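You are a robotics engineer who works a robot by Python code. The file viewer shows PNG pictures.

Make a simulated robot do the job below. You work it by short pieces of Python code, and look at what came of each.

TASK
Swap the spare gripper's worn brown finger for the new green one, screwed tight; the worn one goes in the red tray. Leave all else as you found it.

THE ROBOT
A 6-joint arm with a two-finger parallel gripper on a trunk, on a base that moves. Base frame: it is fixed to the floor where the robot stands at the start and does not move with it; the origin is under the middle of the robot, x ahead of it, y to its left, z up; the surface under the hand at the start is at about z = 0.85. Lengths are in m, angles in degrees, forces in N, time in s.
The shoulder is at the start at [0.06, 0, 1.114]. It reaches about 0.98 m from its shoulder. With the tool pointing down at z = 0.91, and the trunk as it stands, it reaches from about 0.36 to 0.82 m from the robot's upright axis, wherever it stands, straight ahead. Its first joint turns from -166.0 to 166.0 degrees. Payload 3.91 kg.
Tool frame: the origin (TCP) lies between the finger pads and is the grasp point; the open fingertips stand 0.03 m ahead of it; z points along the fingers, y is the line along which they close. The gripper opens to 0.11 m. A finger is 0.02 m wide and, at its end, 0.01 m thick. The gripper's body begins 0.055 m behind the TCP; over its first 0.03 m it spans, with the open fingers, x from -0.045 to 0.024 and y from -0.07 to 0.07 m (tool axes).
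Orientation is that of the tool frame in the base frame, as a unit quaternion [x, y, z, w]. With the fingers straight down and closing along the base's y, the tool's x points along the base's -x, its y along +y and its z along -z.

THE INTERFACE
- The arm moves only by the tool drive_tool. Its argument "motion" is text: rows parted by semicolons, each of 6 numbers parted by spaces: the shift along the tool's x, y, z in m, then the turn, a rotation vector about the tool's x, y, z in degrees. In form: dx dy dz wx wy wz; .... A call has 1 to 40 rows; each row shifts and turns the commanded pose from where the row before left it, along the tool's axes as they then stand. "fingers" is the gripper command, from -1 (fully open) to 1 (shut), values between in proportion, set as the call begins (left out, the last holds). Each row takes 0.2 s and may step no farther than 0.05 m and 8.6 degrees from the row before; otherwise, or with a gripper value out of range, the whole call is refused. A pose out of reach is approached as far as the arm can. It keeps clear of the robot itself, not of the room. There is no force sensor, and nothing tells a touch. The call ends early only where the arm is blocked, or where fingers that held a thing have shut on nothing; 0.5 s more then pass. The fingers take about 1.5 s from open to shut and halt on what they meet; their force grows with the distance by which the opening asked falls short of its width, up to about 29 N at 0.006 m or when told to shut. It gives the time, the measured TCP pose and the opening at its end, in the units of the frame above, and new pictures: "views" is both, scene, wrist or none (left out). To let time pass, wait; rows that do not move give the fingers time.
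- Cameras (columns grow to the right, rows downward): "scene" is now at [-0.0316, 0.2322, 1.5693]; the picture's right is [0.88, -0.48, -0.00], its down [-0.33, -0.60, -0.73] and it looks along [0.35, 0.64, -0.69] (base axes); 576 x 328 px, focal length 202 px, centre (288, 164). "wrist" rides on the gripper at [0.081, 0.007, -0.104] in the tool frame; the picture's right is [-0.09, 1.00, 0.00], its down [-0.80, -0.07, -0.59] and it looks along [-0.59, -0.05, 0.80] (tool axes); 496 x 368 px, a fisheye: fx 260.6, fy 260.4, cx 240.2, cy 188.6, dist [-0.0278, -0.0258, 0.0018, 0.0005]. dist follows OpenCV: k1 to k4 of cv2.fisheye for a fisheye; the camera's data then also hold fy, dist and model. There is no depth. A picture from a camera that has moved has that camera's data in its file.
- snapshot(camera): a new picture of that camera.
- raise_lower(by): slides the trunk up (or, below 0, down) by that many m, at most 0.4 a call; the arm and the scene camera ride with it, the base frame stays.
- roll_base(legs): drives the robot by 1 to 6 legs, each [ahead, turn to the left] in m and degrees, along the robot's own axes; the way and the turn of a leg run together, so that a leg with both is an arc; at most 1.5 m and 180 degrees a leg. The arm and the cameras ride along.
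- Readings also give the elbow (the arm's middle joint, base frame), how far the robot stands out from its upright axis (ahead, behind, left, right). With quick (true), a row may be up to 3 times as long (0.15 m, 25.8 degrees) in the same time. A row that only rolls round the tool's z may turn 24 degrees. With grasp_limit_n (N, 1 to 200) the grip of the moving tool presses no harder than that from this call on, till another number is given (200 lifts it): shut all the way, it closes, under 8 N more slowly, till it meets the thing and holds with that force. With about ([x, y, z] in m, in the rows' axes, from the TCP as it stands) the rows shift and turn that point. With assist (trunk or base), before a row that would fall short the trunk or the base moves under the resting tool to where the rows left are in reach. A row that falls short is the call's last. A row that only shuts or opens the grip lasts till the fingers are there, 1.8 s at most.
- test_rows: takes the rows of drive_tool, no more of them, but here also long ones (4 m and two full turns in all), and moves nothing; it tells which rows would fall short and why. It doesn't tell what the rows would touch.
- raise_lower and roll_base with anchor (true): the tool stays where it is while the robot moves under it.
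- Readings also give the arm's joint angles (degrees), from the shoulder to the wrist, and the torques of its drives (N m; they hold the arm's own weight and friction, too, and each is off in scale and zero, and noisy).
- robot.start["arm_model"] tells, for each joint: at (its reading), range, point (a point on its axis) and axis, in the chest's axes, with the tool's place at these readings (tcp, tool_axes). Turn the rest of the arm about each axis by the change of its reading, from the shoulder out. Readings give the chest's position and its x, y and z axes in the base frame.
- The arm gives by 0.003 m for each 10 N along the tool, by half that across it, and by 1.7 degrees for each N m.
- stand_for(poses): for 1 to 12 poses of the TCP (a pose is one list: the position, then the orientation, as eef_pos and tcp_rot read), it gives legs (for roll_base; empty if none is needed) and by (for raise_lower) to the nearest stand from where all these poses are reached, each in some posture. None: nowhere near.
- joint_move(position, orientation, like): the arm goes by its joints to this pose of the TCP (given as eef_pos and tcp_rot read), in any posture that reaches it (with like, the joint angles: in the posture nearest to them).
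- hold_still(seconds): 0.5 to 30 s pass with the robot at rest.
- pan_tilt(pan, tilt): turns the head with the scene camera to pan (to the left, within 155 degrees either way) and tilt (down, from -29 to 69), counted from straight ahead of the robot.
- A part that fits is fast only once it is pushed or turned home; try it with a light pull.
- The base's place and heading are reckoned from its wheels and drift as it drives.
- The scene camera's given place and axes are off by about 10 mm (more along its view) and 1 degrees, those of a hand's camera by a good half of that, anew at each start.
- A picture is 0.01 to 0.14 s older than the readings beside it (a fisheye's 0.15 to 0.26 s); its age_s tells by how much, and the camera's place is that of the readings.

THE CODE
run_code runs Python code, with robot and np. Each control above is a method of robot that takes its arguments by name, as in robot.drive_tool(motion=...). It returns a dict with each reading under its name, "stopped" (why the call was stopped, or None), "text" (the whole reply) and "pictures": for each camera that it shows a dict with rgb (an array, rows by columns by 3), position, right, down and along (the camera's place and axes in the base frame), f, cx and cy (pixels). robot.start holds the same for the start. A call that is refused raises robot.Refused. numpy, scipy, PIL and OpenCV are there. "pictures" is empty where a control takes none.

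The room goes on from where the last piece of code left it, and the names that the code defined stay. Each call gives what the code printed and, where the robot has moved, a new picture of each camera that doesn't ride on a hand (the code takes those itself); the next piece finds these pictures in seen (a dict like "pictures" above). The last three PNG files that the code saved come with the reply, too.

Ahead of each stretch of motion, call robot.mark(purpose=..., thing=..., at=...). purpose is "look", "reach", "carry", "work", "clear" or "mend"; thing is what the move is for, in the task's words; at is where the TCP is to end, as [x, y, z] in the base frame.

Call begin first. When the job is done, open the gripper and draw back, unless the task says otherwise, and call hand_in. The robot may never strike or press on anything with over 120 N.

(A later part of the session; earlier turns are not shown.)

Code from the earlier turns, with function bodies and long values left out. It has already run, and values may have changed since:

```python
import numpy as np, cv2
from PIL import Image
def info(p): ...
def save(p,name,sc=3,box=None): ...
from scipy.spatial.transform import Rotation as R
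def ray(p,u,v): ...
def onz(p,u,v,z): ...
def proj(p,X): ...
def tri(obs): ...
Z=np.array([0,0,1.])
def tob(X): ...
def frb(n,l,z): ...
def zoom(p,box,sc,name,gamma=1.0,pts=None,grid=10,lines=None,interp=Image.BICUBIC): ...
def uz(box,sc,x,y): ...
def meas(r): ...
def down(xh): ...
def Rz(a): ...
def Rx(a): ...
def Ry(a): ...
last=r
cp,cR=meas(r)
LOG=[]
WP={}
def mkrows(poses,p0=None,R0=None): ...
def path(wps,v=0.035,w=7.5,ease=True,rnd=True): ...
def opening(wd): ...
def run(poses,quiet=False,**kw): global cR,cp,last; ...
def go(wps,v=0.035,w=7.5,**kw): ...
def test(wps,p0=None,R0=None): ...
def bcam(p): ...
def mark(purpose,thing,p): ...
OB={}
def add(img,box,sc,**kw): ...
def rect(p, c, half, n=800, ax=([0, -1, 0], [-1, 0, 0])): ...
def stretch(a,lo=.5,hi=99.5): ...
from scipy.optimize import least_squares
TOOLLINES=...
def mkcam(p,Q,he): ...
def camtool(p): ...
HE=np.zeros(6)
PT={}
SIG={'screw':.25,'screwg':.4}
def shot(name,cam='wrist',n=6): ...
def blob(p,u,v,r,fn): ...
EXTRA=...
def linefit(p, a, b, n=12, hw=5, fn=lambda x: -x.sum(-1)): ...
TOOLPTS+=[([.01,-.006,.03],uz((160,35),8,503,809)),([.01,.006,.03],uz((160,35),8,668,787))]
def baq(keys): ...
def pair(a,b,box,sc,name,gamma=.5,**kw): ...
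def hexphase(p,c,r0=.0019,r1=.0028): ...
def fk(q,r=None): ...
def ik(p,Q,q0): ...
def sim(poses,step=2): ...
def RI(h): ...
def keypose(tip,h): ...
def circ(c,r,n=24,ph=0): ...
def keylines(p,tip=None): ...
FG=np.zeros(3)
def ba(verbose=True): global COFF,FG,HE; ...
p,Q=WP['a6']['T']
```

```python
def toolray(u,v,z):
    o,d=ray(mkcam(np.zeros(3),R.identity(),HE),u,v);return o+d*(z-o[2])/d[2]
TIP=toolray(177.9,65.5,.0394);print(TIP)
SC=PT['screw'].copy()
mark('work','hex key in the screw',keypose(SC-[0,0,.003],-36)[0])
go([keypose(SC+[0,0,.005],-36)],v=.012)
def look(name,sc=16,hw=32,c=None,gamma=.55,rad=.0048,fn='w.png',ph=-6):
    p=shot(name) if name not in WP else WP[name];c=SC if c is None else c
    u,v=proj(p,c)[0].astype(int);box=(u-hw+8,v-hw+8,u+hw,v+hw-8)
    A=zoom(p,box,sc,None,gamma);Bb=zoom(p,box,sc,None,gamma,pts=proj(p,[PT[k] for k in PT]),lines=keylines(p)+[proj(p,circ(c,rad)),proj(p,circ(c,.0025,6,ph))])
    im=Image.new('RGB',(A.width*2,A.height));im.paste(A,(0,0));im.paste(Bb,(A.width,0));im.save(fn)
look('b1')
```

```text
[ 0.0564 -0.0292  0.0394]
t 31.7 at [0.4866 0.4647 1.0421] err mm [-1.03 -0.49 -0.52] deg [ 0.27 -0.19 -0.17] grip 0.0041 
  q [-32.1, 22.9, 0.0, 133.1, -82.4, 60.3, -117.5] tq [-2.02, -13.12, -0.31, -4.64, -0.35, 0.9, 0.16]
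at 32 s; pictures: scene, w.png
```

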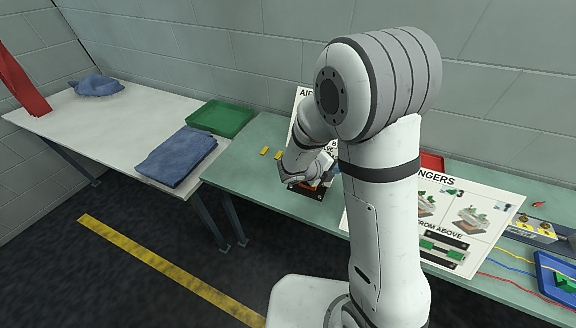

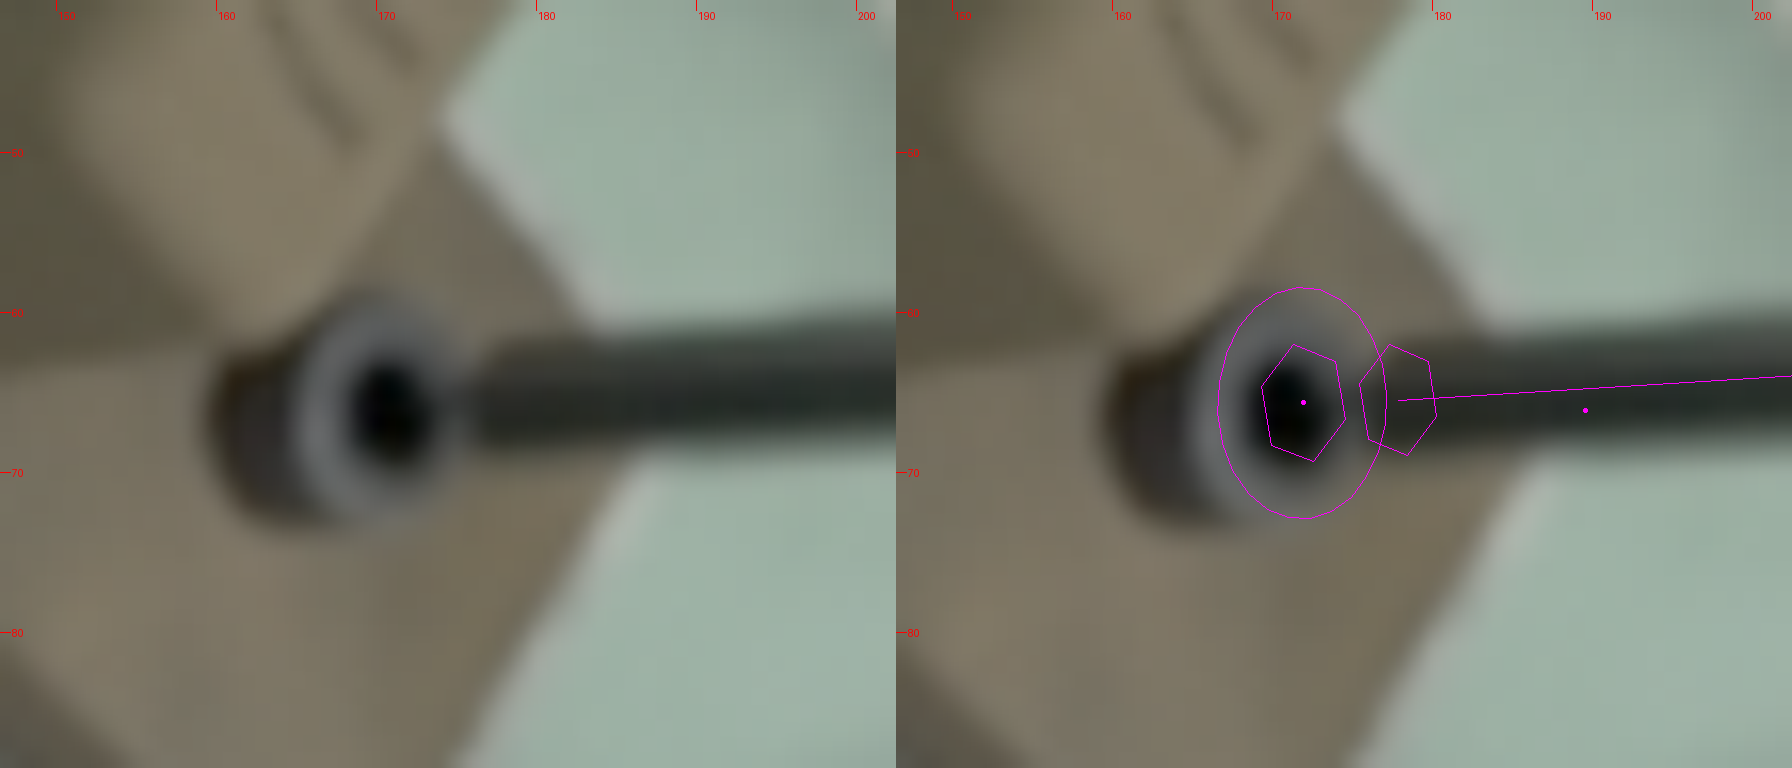

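```python
NRM={k:np.array([-.85,0,.52]) for k in('dot','dopen','bx1','bx2','d2')}
def samp(p,uv):
    uv=np.asarray(uv,float)
    from scipy.ndimage import map_coordinates
    a=np.asarray(p['rgb'],float)
    return np.stack([map_coordinates(a[...,c],[uv[:,1],uv[:,0]],order=1,mode='nearest') for c in range(3)],1)
def rays(p,uv):
    K=np.array([[p['f'],0,p['cx']],[0,p['fy'],p['cy']],[0,0,1]],float)
    xy=cv2.fisheye.undistortPoints(np.asarray(uv,float).reshape(-1,1,2),K,np.array(p['dist'],float))[:,0]
    return p['along']+xy[:,:1]*p['right']+xy[:,1:]*p['down']
def match(new,ref,k,hw=5,srch=4):
    pn,pr=WP[new],WP[ref];X=PT[k];nr=NRM.get(k,Z)
    c=proj(pn,X)[0];g=np.stack(np.meshgrid(np.arange(-hw,hw+1),np.arange(-hw,hw+1)),-1).reshape(-1,2);g=g[np.hypot(*g.T)<=hw+.3]
    d=rays(pn,c+g);Y=pn['position']+d*((X-pn['position'])@nr/(d@nr))[:,None]
    t=samp(pr,proj(pr,Y)+np.array(OB[k][ref])-proj(pr,X)[0])**.7;t=t-t.mean(0);t/=np.linalg.norm(t)
    def res(s_):
        a=samp(pn,c+g+s_)**.7;a=a-a.mean(0);return (a/np.linalg.norm(a)-t).ravel()
    best=min(((np.sum(res(np.array([a,b]))**2),a,b) for a in range(-srch,srch+1) for b in range(-srch,srch+1)))
    s_=least_squares(res,np.array(best[1:],float)+.01,diff_step=None)
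    return c+s_.x,1-s_.cost,s_.x
def track(new,ref,keys=None,thr=.95,srch=4,store=True):
    out={}
    for k in keys or [k for k in OB if ref in OB[k] and k in PT]:
        c=proj(WP[new],PT[k])[0]
        if not(6<c[0]<490 and 6<c[1]<215): continue
        uv,sc_,sh=match(new,ref,k,srch=srch)
        print(k,np.round(sh,1),round(sc_,3),end=' | ')
        if sc_>thr:
            out[k]=tuple(uv)
            if store: OB[k][new]=tuple(uv)
    print();return out
track('b1','b0')
baq(['b0','b1','screw','bfFO','ch1'])
def tipw(name): p,Q=WP[name]['T'];return p+Q.apply(TIP)
TIP=toolray(177.9,65.5,.0394+HE[2]+.01674);SC=PT['screw'].copy()
print((tipw('b1')-SC)*1e3)
look('b1')
```

```text
screw [-2.3  0.6] 0.937 | plF [-0.9  0.4] 0.998 | boltR [-1.2  0.2] 0.598 | bfFO [-3.2  1.2] 0.995 | bfBO [-3.8 -0.7] 0.376 | bfFI [-1.5  1.7] 0.984 | p2r [-3.   2.3] 0.981 | pin [-1.  -0.1] 0.983 | pinb [-0.8 -0.3] 0.997 | dot [-1.3  0.1] 0.992 | ch1 [-4.   0.1] 0.787 | ch2 [-3.3  0.7] 0.968 | ch3 [-3.2  0.9] 0.971 | dopen [-1.1 -0.3] 0.994 | bx1 [-1.  -0.4] 0.994 | bx2 [-1.  -0.6] 0.994 | p1t [-3.9 -1.2] 0.603 | 
he [ -3.9344   1.8531 -16.0653] [-0.7549 -0.0537  0.2826] sd [0.2618 0.2619 0.5198] [0.0673 0.0682 0.0815] cost 116.2416916593323 510 fg [-0.19    0.8867 -1.011 ] [0.1592 0.1647 0.6573]
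b0 -cmd [-0.41  0.07 -0.99] [ 0.25 -0.1  -0.15] -cam [-0.05  0.91 -0.26] [0.02 0.06 0.01] -eef [-0.17  0.65 -0.48]
b1 -cmd [ 0.04 -0.46  0.42] [ 0.21 -0.17 -0.16] -cam [ 0.43 -0.18  0.16] [-0.02 -0.01 -0.02] -eef [1.08 0.04 0.94]
screw [0.5366 0.4993 0.9918] [0.3 0.3 0.6] {'a0': (-0.1, 0.0), 'a1': (0.1, -0.0), 'a2': (-0.0, 0.0), 'b0': (0.0, 0.0)}
bfFO [0.5198 0.4815 0.9851] [0.4 0.4 0.6] {'a0': (-0.1, -0.5), 'a1': (-0.9, 0.0), 'a2': (0.9, 0.7), 'b0': (0.5, -0.2), 'b1': (0.9, -0.2)}
ch1 [0.5442 0.5236 1.0167] [0.4 0.3 0.7] {'b0': (-0.2, 0.8), 'a2': (-0.1, 0.1), 'a1': (-0.1, 0.6)}
[ 0.8055 -0.6566  6.149 ]
at 32 s; pictures: w.png
```

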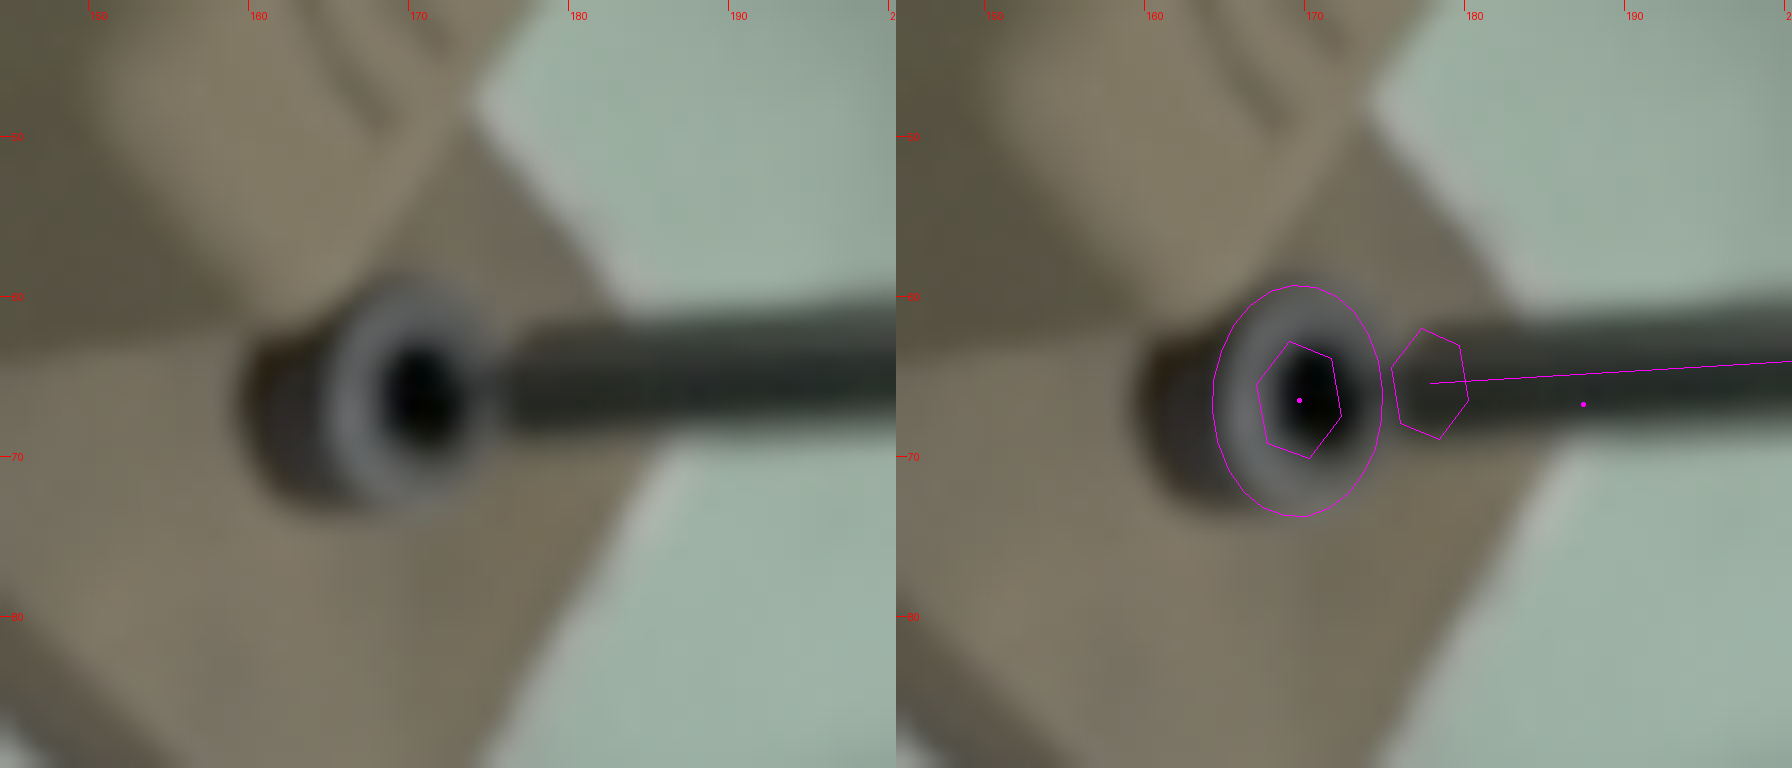

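```python
def fx(h): a=np.radians(h);return np.array([np.cos(a),np.sin(a),0]),np.array([-np.sin(a),np.cos(a),0])
def pnp(name,obs,loose=2):
    w=WP[name];ct=camtool(w);ks=list(obs)
    def un(x): return w['cp']+x[:3],R.from_rotvec(x[3:])*w['cR']
    def f(x):
        p,Q=un(x)
        return np.r_[x[:3]/.001/loose,(p-ct[0])/.001,(p-w['mp'])/.001,(Q*ct[1].inv()).as_rotvec()/.0015,((proj(mkcam(p,Q,HE),[PT[k] for k in ks])-[obs[k] for k in ks])/.3).ravel()]
    s_=least_squares(f,np.zeros(6),x_scale=.001,loss='soft_l1');w['T']=un(s_.x);w.update(mkcam(*w['T'],HE))
    print('pnp -cmd',np.round(s_.x[:3]*1e3,2),np.round(np.degrees(s_.x[3:]),2),'rms px',round(.3*np.sqrt(np.mean(s_.fun[12:]**2)),2),len(ks))
def loc(name,ref,keys=None,thr=.95,srch=4):
    o=track(name,ref,keys,thr,srch,store=False)
    o={k:np.array(v)-(np.array(OB[k][ref])-proj(WP[ref],PT[k])[0]) for k,v in o.items()}
    pnp(name,o)
F,X_=fx(-36)
go([(cp-.0006*F+.0002*X_-Z*.003,cR),(cp-.0006*F+.0002*X_-Z*.0072,cR)],v=.003)
shot('b2');loc('b2','b1');print((tipw('b2')-SC)*1e3);look('b2')
```

```text
t 32.6 at [0.4875 0.4657 1.0365] err mm [ 0.24 -0.08  1.08] deg [ 0.29 -0.33  0.15] grip 0.0041 
  q [-32.0, 23.7, 0.0, 133.3, -83.2, 60.1, -116.2] tq [-1.82, -12.58, -0.35, -3.21, -0.16, 0.3, -0.09]
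plF [-0.4 -0.1] 0.999 | bfFO [-2.  -0.5] 0.996 | bfFI [-1.  -0.3] 0.977 | p2r [-3.2  1.9] 0.985 | pin [ 0.  -0.5] 0.986 | pinb [-0.2 -0.9] 0.992 | ch2 [-2.3 -1.3] 0.917 | ch3 [-2.1 -1. ] 0.958 | dopen [-0.4 -1.1] 0.994 | bx1 [-0.4 -1.1] 0.994 | bx2 [-0.2 -1.2] 0.978 | 
pnp -cmd [ 0.18 -1.17  0.75] [ 0.27 -0.21 -0.09] rms px 0.43 10
[ 0.571  -0.7496 -0.6439]
at 33 s; pictures: scene, w.png
```

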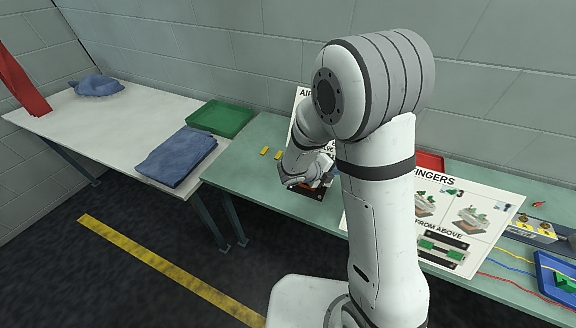

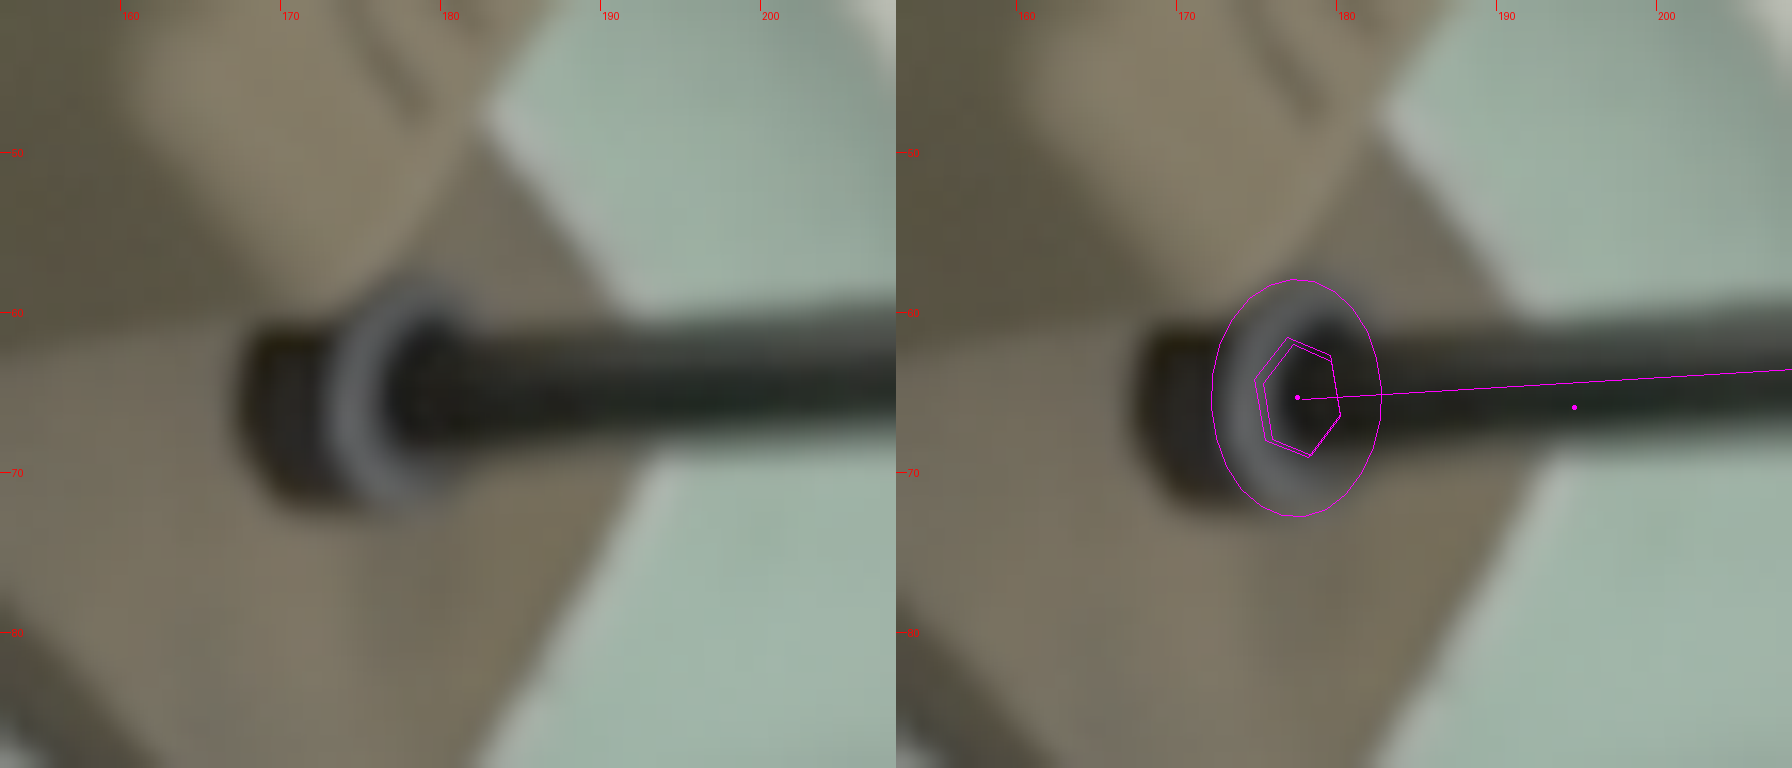

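```python
def force(r,r0,pt):
    _,_,pts,axs=fk(r['joint angles'],r);idx=[0,1,3,4,5,6]
    J=np.array([np.cross(axs[i],pt-pts[i]) for i in idx]);dt=-(np.array(r['joint torques'])-np.array(r0['joint torques']))[idx]
    sg=np.array([.35,.35,.2,.1,.1,.06]);Fv=np.linalg.lstsq(J/sg[:,None],dt/sg,rcond=None)[0]
    return Fv,dt-J@Fv
rfree=LOG[-2][2]
Fv,res=force(last,rfree,SC);print(Fv,Fv@F,Fv@X_,res)
for n in('b1','b2'):
    print(linefit(WP[n],(196,64.5),(210,63.5),4,7),linefit(WP[n],(226,85),(231,125),3,7))
```

```text
[ 1.7328 -0.0379  2.4532] 1.424163288760603 0.9878175148676702 [-0.5789  0.7157 -0.2529  0.1656  0.0893  0.056 ]
[[196.0062  64.5873   8.225 ]
 [200.6729  64.2539   8.225 ]
 [205.3458  64.0079   8.4   ]
 [210.0125  63.6746   8.4   ]] [[224.1767  85.2279   4.025 ]
 [227.1108 105.1736   4.55  ]
 [230.8264 125.0217   6.65  ]]
[[196.      64.5      8.05  ]
 [200.6729  64.2539   8.225 ]
 [205.3333  63.8333   8.4   ]
 [210.0125  63.6746   8.4   ]] [[224.2635  85.2171   4.2   ]
 [227.024  105.1845   4.375 ]
 [230.5659 125.0543   6.825 ]]
at 33 s; pictures: none, as the robot has not moved
```

```python
KEYS=['plF','bfFO','bfFI','pin','pinb','ch2','ch3','dopen','bx1','bx2']
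def chk(name,ref='b1',h=-36,ph=-6):
    shot(name);loc(name,ref,KEYS,thr=.93);F,X_=fx(h);d=(tipw(name)-SC)*1e3;print('tip f,x,z',np.round([d@F,d@X_,d[2]],2))
    Fv,res=force(last,rfree,SC);print('force f,x,z',np.round([Fv@F,Fv@X_,Fv[2]],1),np.round(res,2));look(name,ph=ph)
p=cp+.0003*F+.0004*X_
run([(p,cR),(p-Z*.0005,cR),(p-Z*.001,cR),(p-Z*.001,cR)])
chk('b3')
```

```text
t 33.5 at [0.4876 0.4648 1.0349] err mm [-0.16 -1.12  0.48] deg [ 0.   -0.25  0.18] grip 0.0041 
  q [-32.1, 24.0, 0.0, 133.2, -83.3, 60.0, -116.3] tq [-2.6, -12.44, -0.35, -4.33, -0.34, 0.39, -0.05]
plF [-0.3 -0.4] 0.999 | bfFO [-1.4 -0.2] 0.995 | bfFI [-0.2 -0.2] 0.984 | pin [ 0.4 -0. ] 0.986 | pinb [ 0.2 -0.1] 0.992 | ch2 [-3.9  3.1] 0.943 | ch3 [-0.9 -0.9] 0.955 | dopen [ 0.5 -0. ] 0.995 | bx1 [ 0.5 -0.2] 0.993 | bx2 [ 0.6 -0.2] 0.989 | 
pnp -cmd [ 0.15 -1.16  0.43] [ 0.24 -0.03  0.21] rms px 1.09 10
tip f,x,z [ 0.77  0.12 -2.14]
force f,x,z [ 1.3 -0.4  1.8] [-0.08  0.1   0.02  0.05 -0.03  0.1 ]
at 34 s; pictures: scene, w.png
```

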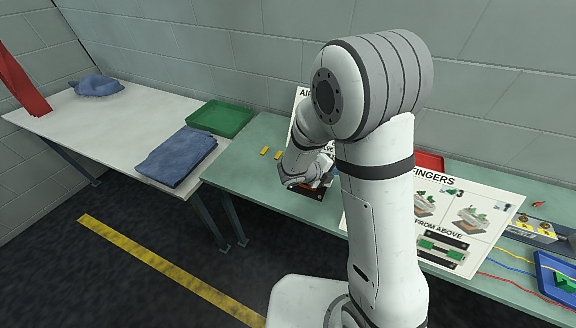

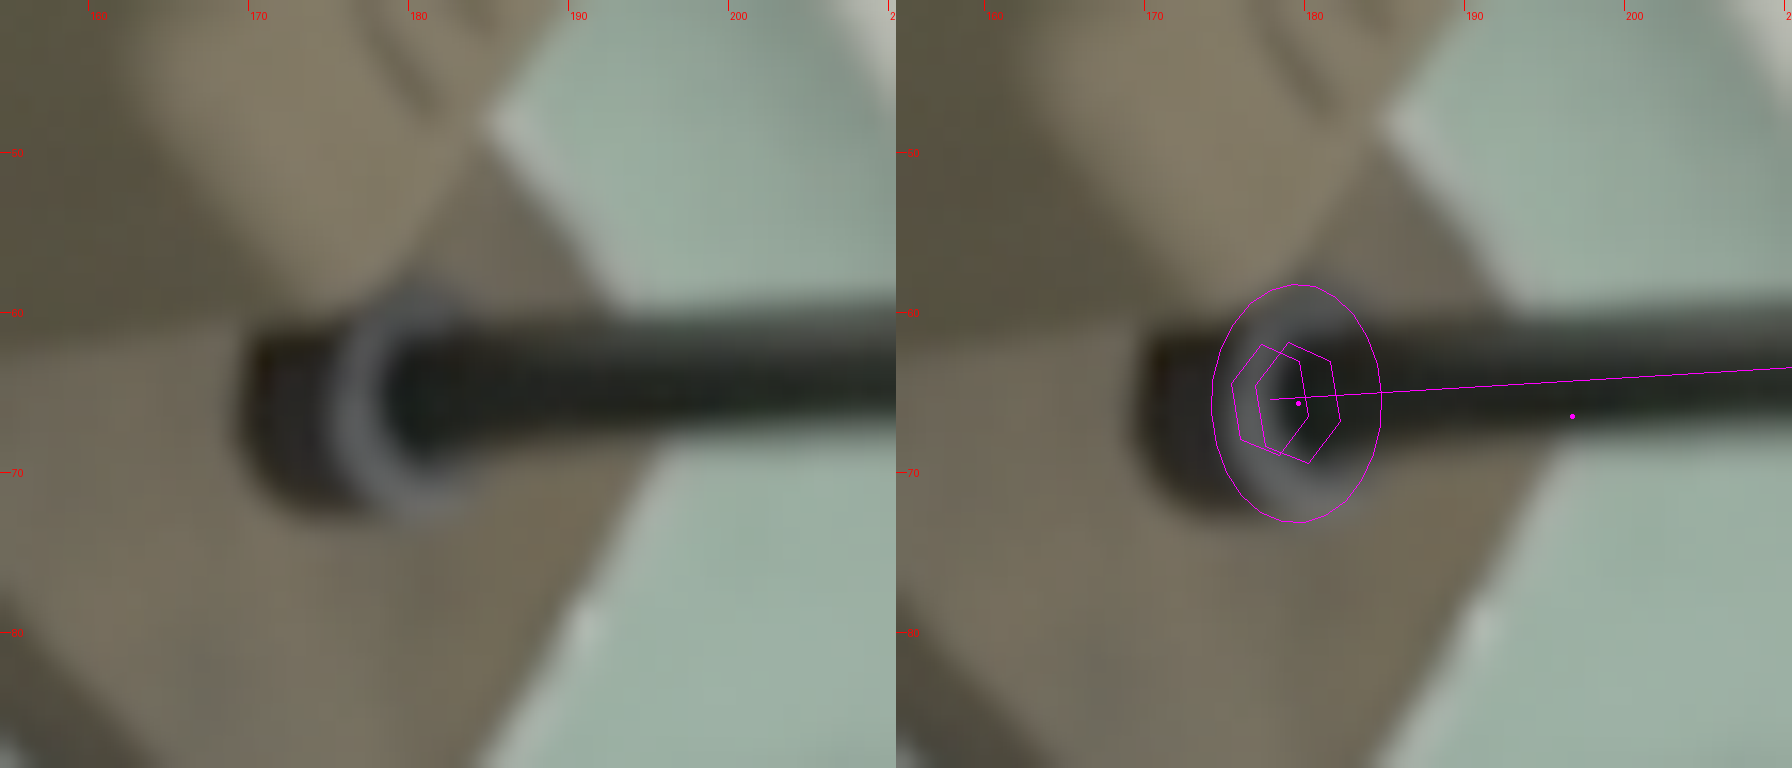

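```python
KEYS.remove('ch2')
p=cp.copy()
run([(p-Z*.0007,cR),(p-Z*.0014,cR),(p-Z*.002,cR),(p-Z*.002,cR)])
chk('b4')
```

```text
t 34.6 at [0.4875 0.4659 1.0333] err mm [-0.25 -0.    0.88] deg [ 0.22 -0.45  0.16] grip 0.0041 
  q [-32.1, 24.2, 0.0, 133.3, -83.6, 60.1, -115.6] tq [-2.26, -11.43, -0.17, -3.22, -0.32, 0.25, -0.02]
plF [-0.3 -0.2] 0.997 | bfFO [-1.4 -0.3] 0.986 | bfFI [-0.  -0.2] 0.983 | pin [0.1 0.2] 0.988 | pinb [-0.4 -0.3] 0.951 | ch3 [-3.9  3.3] 0.954 | dopen [ 0.2 -0.2] 0.995 | bx1 [ 0.3 -0.4] 0.995 | bx2 [ 0.3 -0.4] 0.984 | 
pnp -cmd [-0.22 -0.59  1.14] [ 0.25 -0.24  0.07] rms px 1.09 9
tip f,x,z [ 0.4   0.41 -3.25]
force f,x,z [0.6 0.2 3.6] [ 0.   -0.02 -0.38  0.26 -0.02 -0.02]
at 35 s; pictures: scene, w.png
```

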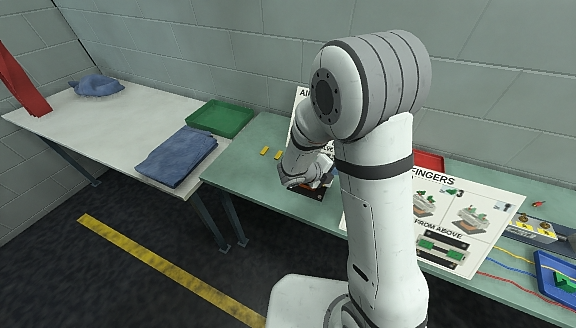

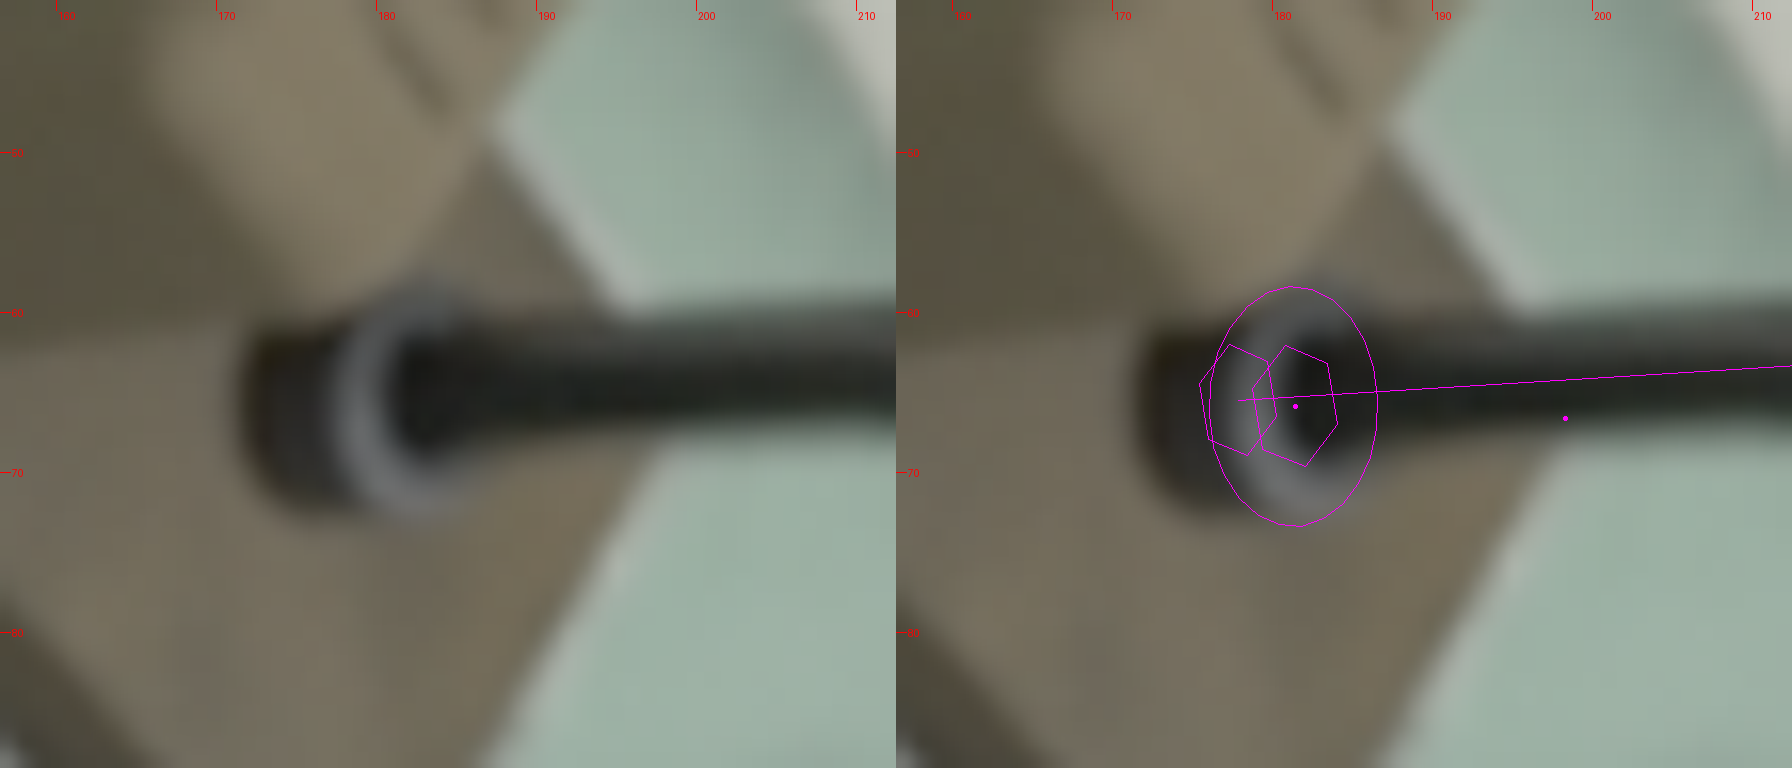

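```python
KEYS.remove('ch3')
p=cp.copy()
run([(p-Z*.0005,cR),(p-Z*.001,cR)])
chk('b5')
AX=cp+cR.apply(TIP);print(AX,SC)
def turn(h0,h1,step=3,**kw):
    n=int(np.ceil(abs(h1-h0)/step));return run([keypose(AX,h) for h in np.linspace(h0,h1,n+1)[1:]],**kw)
turn(-36,-26)
chk('b6',h=-26)
pair('b5','b6',(150,30,270,180),7,'w2.png')
```

```text
t 35.2 at [0.4873 0.4656 1.0328] err mm [-0.46 -0.24  1.38] deg [ 0.31 -0.55 -0.05] grip 0.0041 
  q [-32.1, 24.3, 0.0, 133.4, -83.8, 60.1, -115.1] tq [-2.64, -10.96, -0.41, -3.15, -0.22, -0.08, -0.15]
plF [-0.5 -0.5] 0.996 | bfFO [-1.8 -0.3] 0.992 | bfFI [-0.4 -0.1] 0.982 | pin [-0.1  0. ] 0.99 | pinb [-0.6 -0.4] 0.961 | dopen [ 0.  -0.2] 0.994 | bx1 [ 0.1 -0.3] 0.994 | bx2 [ 0.1 -0.4] 0.985 | 
pnp -cmd [-0.34 -0.95  1.39] [ 0.29 -0.39  0.07] rms px 0.18 8
tip f,x,z [ 0.59  0.15 -3.84]
force f,x,z [ 1.4 -0.1  4.8] [-0.03  0.01 -0.24  0.19 -0.03  0.03]
[0.5372 0.4997 0.9861] [0.5366 0.4993 0.9918]
t 36.3 at [0.4935 0.4592 1.0337] err mm [-0.93  1.4   2.28] deg [ 0.1  -0.63 -0.12] grip 0.0042 
  q [-29.6, 22.0, 0.0, 138.5, -97.1, 56.1, -111.9] tq [-2.57, -9.39, -0.31, -3.25, -0.55, -0.54, -0.19]
plF [-0.4  0.5] 0.997 | bfFO [-1.7 -0.3] 0.988 | bfFI [-1.2  0.6] 0.926 | pin [ 0.1 -1.9] 0.986 | pinb [ 0.  -2.3] 0.984 | dopen [-0.8 -2.9] 0.992 | bx1 [-0.8 -2.7] 0.989 | bx2 [-0.8 -3.1] 0.983 | 
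pnp -cmd [-1.4  -0.09  1.13] [ 0.25 -0.6  -0.95] rms px 0.11 7
tip f,x,z [ 0.45  0.01 -3.97]
force f,x,z [-0.4 -2.3  8.1] [-0.   -0.28 -0.27  0.26 -0.1   0.02]
at 36 s; pictures: scene, w.png, w2.png
```

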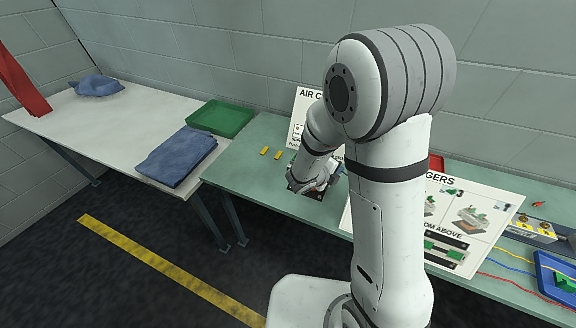

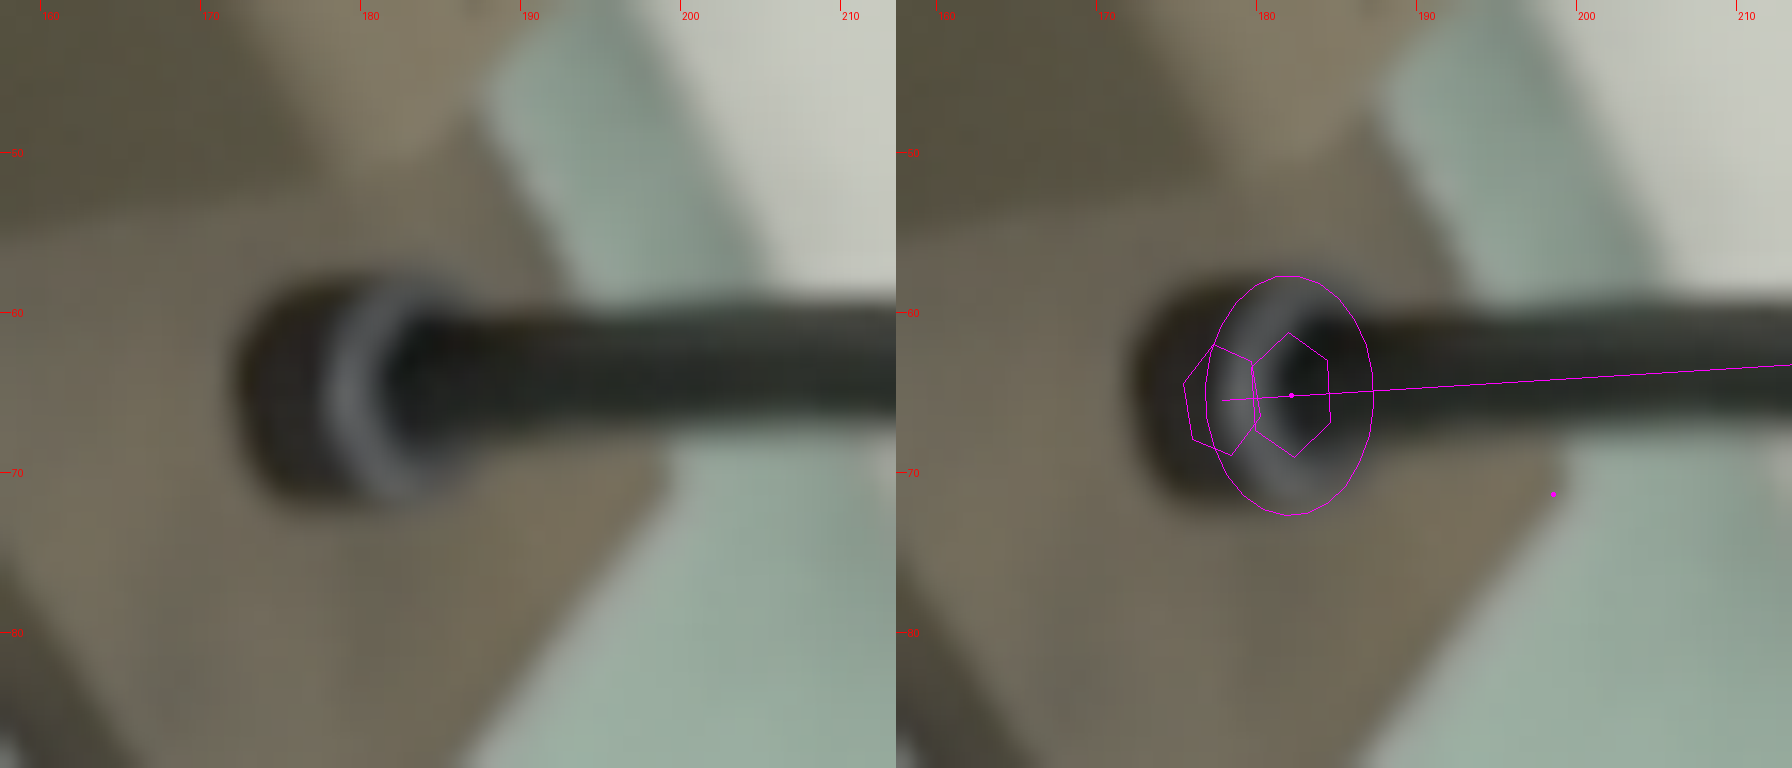

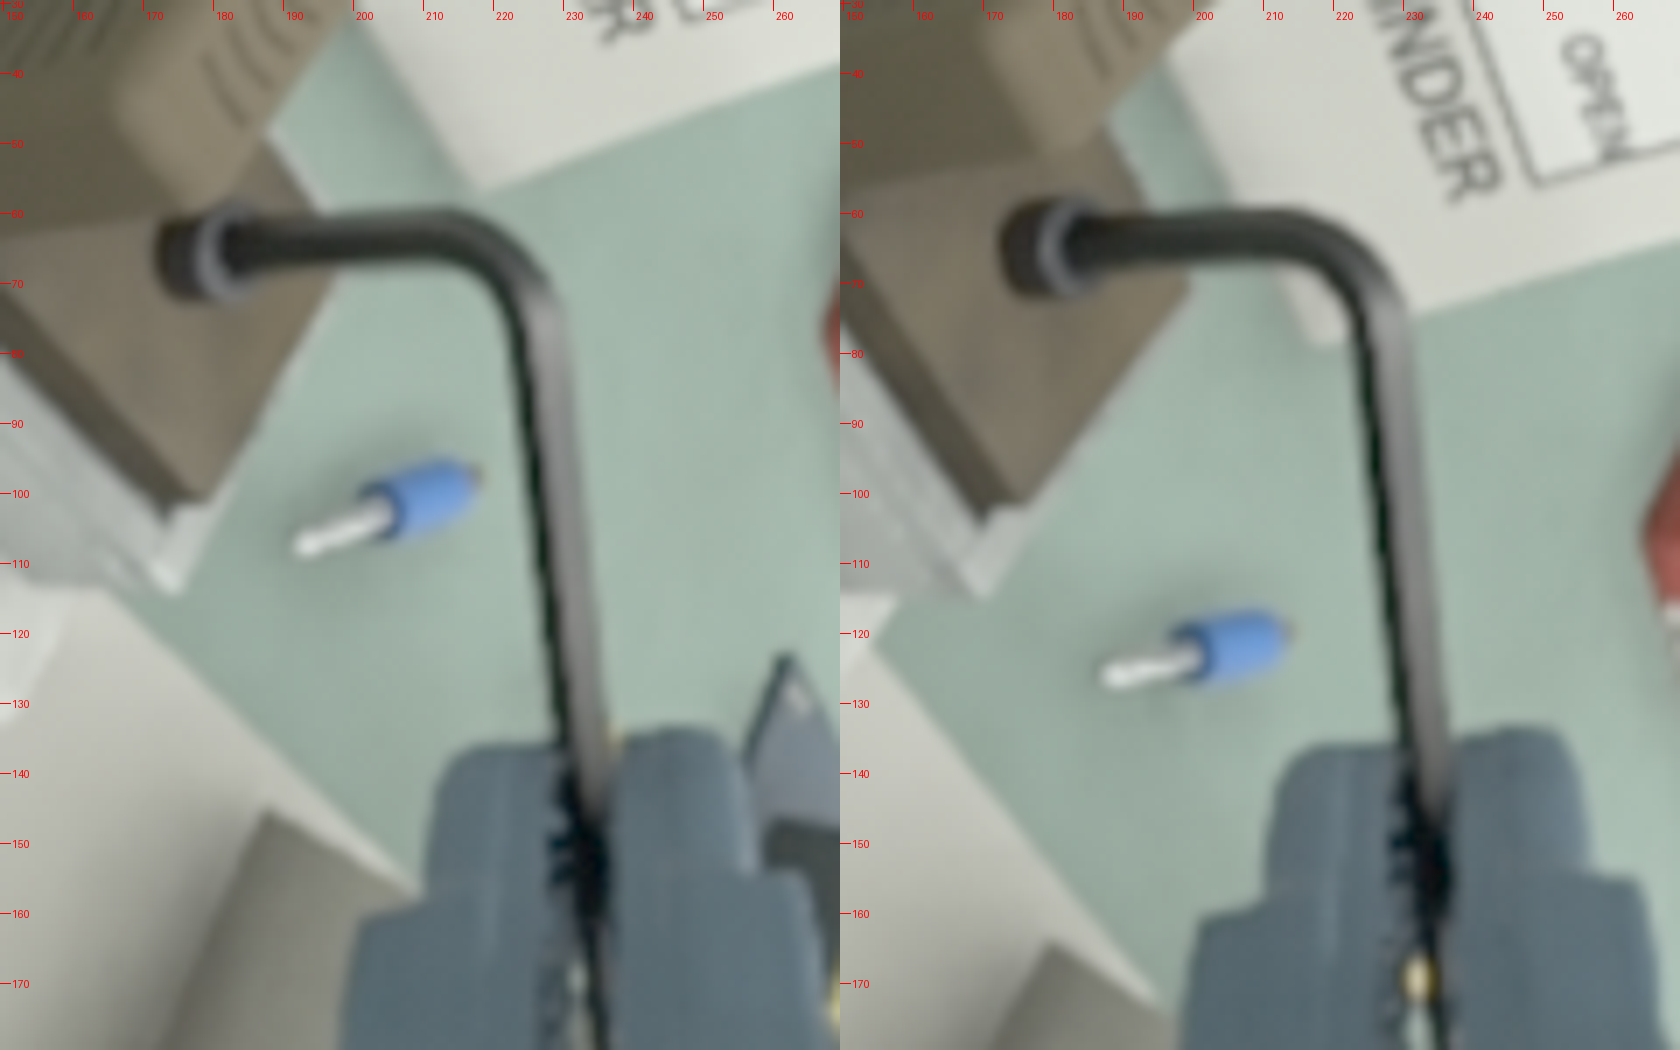

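```python
def wrench(r,r0,pt):
    _,_,pts,axs=fk(r['joint angles'],r);idx=[0,1,3,4,5,6]
    J=np.array([np.r_[np.cross(axs[i],pt-pts[i]),axs[i][2]] for i in idx]);dt=-(np.array(r['joint torques'])-np.array(r0['joint torques']))[idx]
    sg=np.array([.35,.35,.35,.15,.15,.1]);A=J/sg[:,None];return np.linalg.lstsq(A,dt/sg,rcond=None)[0],np.sqrt(np.diag(np.linalg.inv(A.T@A)))
print(wrench(last,rfree,SC))
AX[2]+=.0006
turn(-26,-14)
chk('b7',h=-14);print(wrench(last,rfree,SC))
pair('b6','b7',(150,30,270,180),7,'w2.png');save(WP['b7'],'w3.png',2)
```

```text
(array([-1.9391, -1.3888,  8.2253, -0.222 ]), array([1.0412, 0.6062, 0.7487, 0.1523]))
t 37.4 at [0.5024 0.4481 1.0331] err mm [-1.64 -1.69  1.08] deg [ 0.17 -0.28 -0.28] grip 0.0041 
  q [-24.3, 19.5, 0.0, 143.5, -116.3, 51.4, -107.2] tq [-1.9, -9.74, -0.32, -2.52, -0.21, 0.05, -0.16]
plF [1.5 2.9] 0.997 | bfFO [-0.8  1.4] 0.944 | bfFI [-2.   3.5] 0.841 | pin [ 2.4 -4.6] 0.949 | pinb [-1.1 -6.7] 0.59 | dopen [-0.6  4.5] 0.344 | bx1 [-4.3 -4.3] 0.287 | bx2 [ 1.9 -1. ] 0.372 | 
pnp -cmd [-1.3   0.18  1.17] [ 0.54 -0.33 -0.61] rms px 1.95 3
tip f,x,z [-0.04  0.69 -3.3 ]
force f,x,z [-0.3  0.5  6. ] [ 0.15 -0.49 -0.16  0.17 -0.15  0.01]
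(array([-0.7517,  0.7414,  6.4349, -0.1385]), array([1.0612, 0.6483, 0.7937, 0.154 ]))
at 37 s; pictures: scene, w.png, w2.png, w3.png
```

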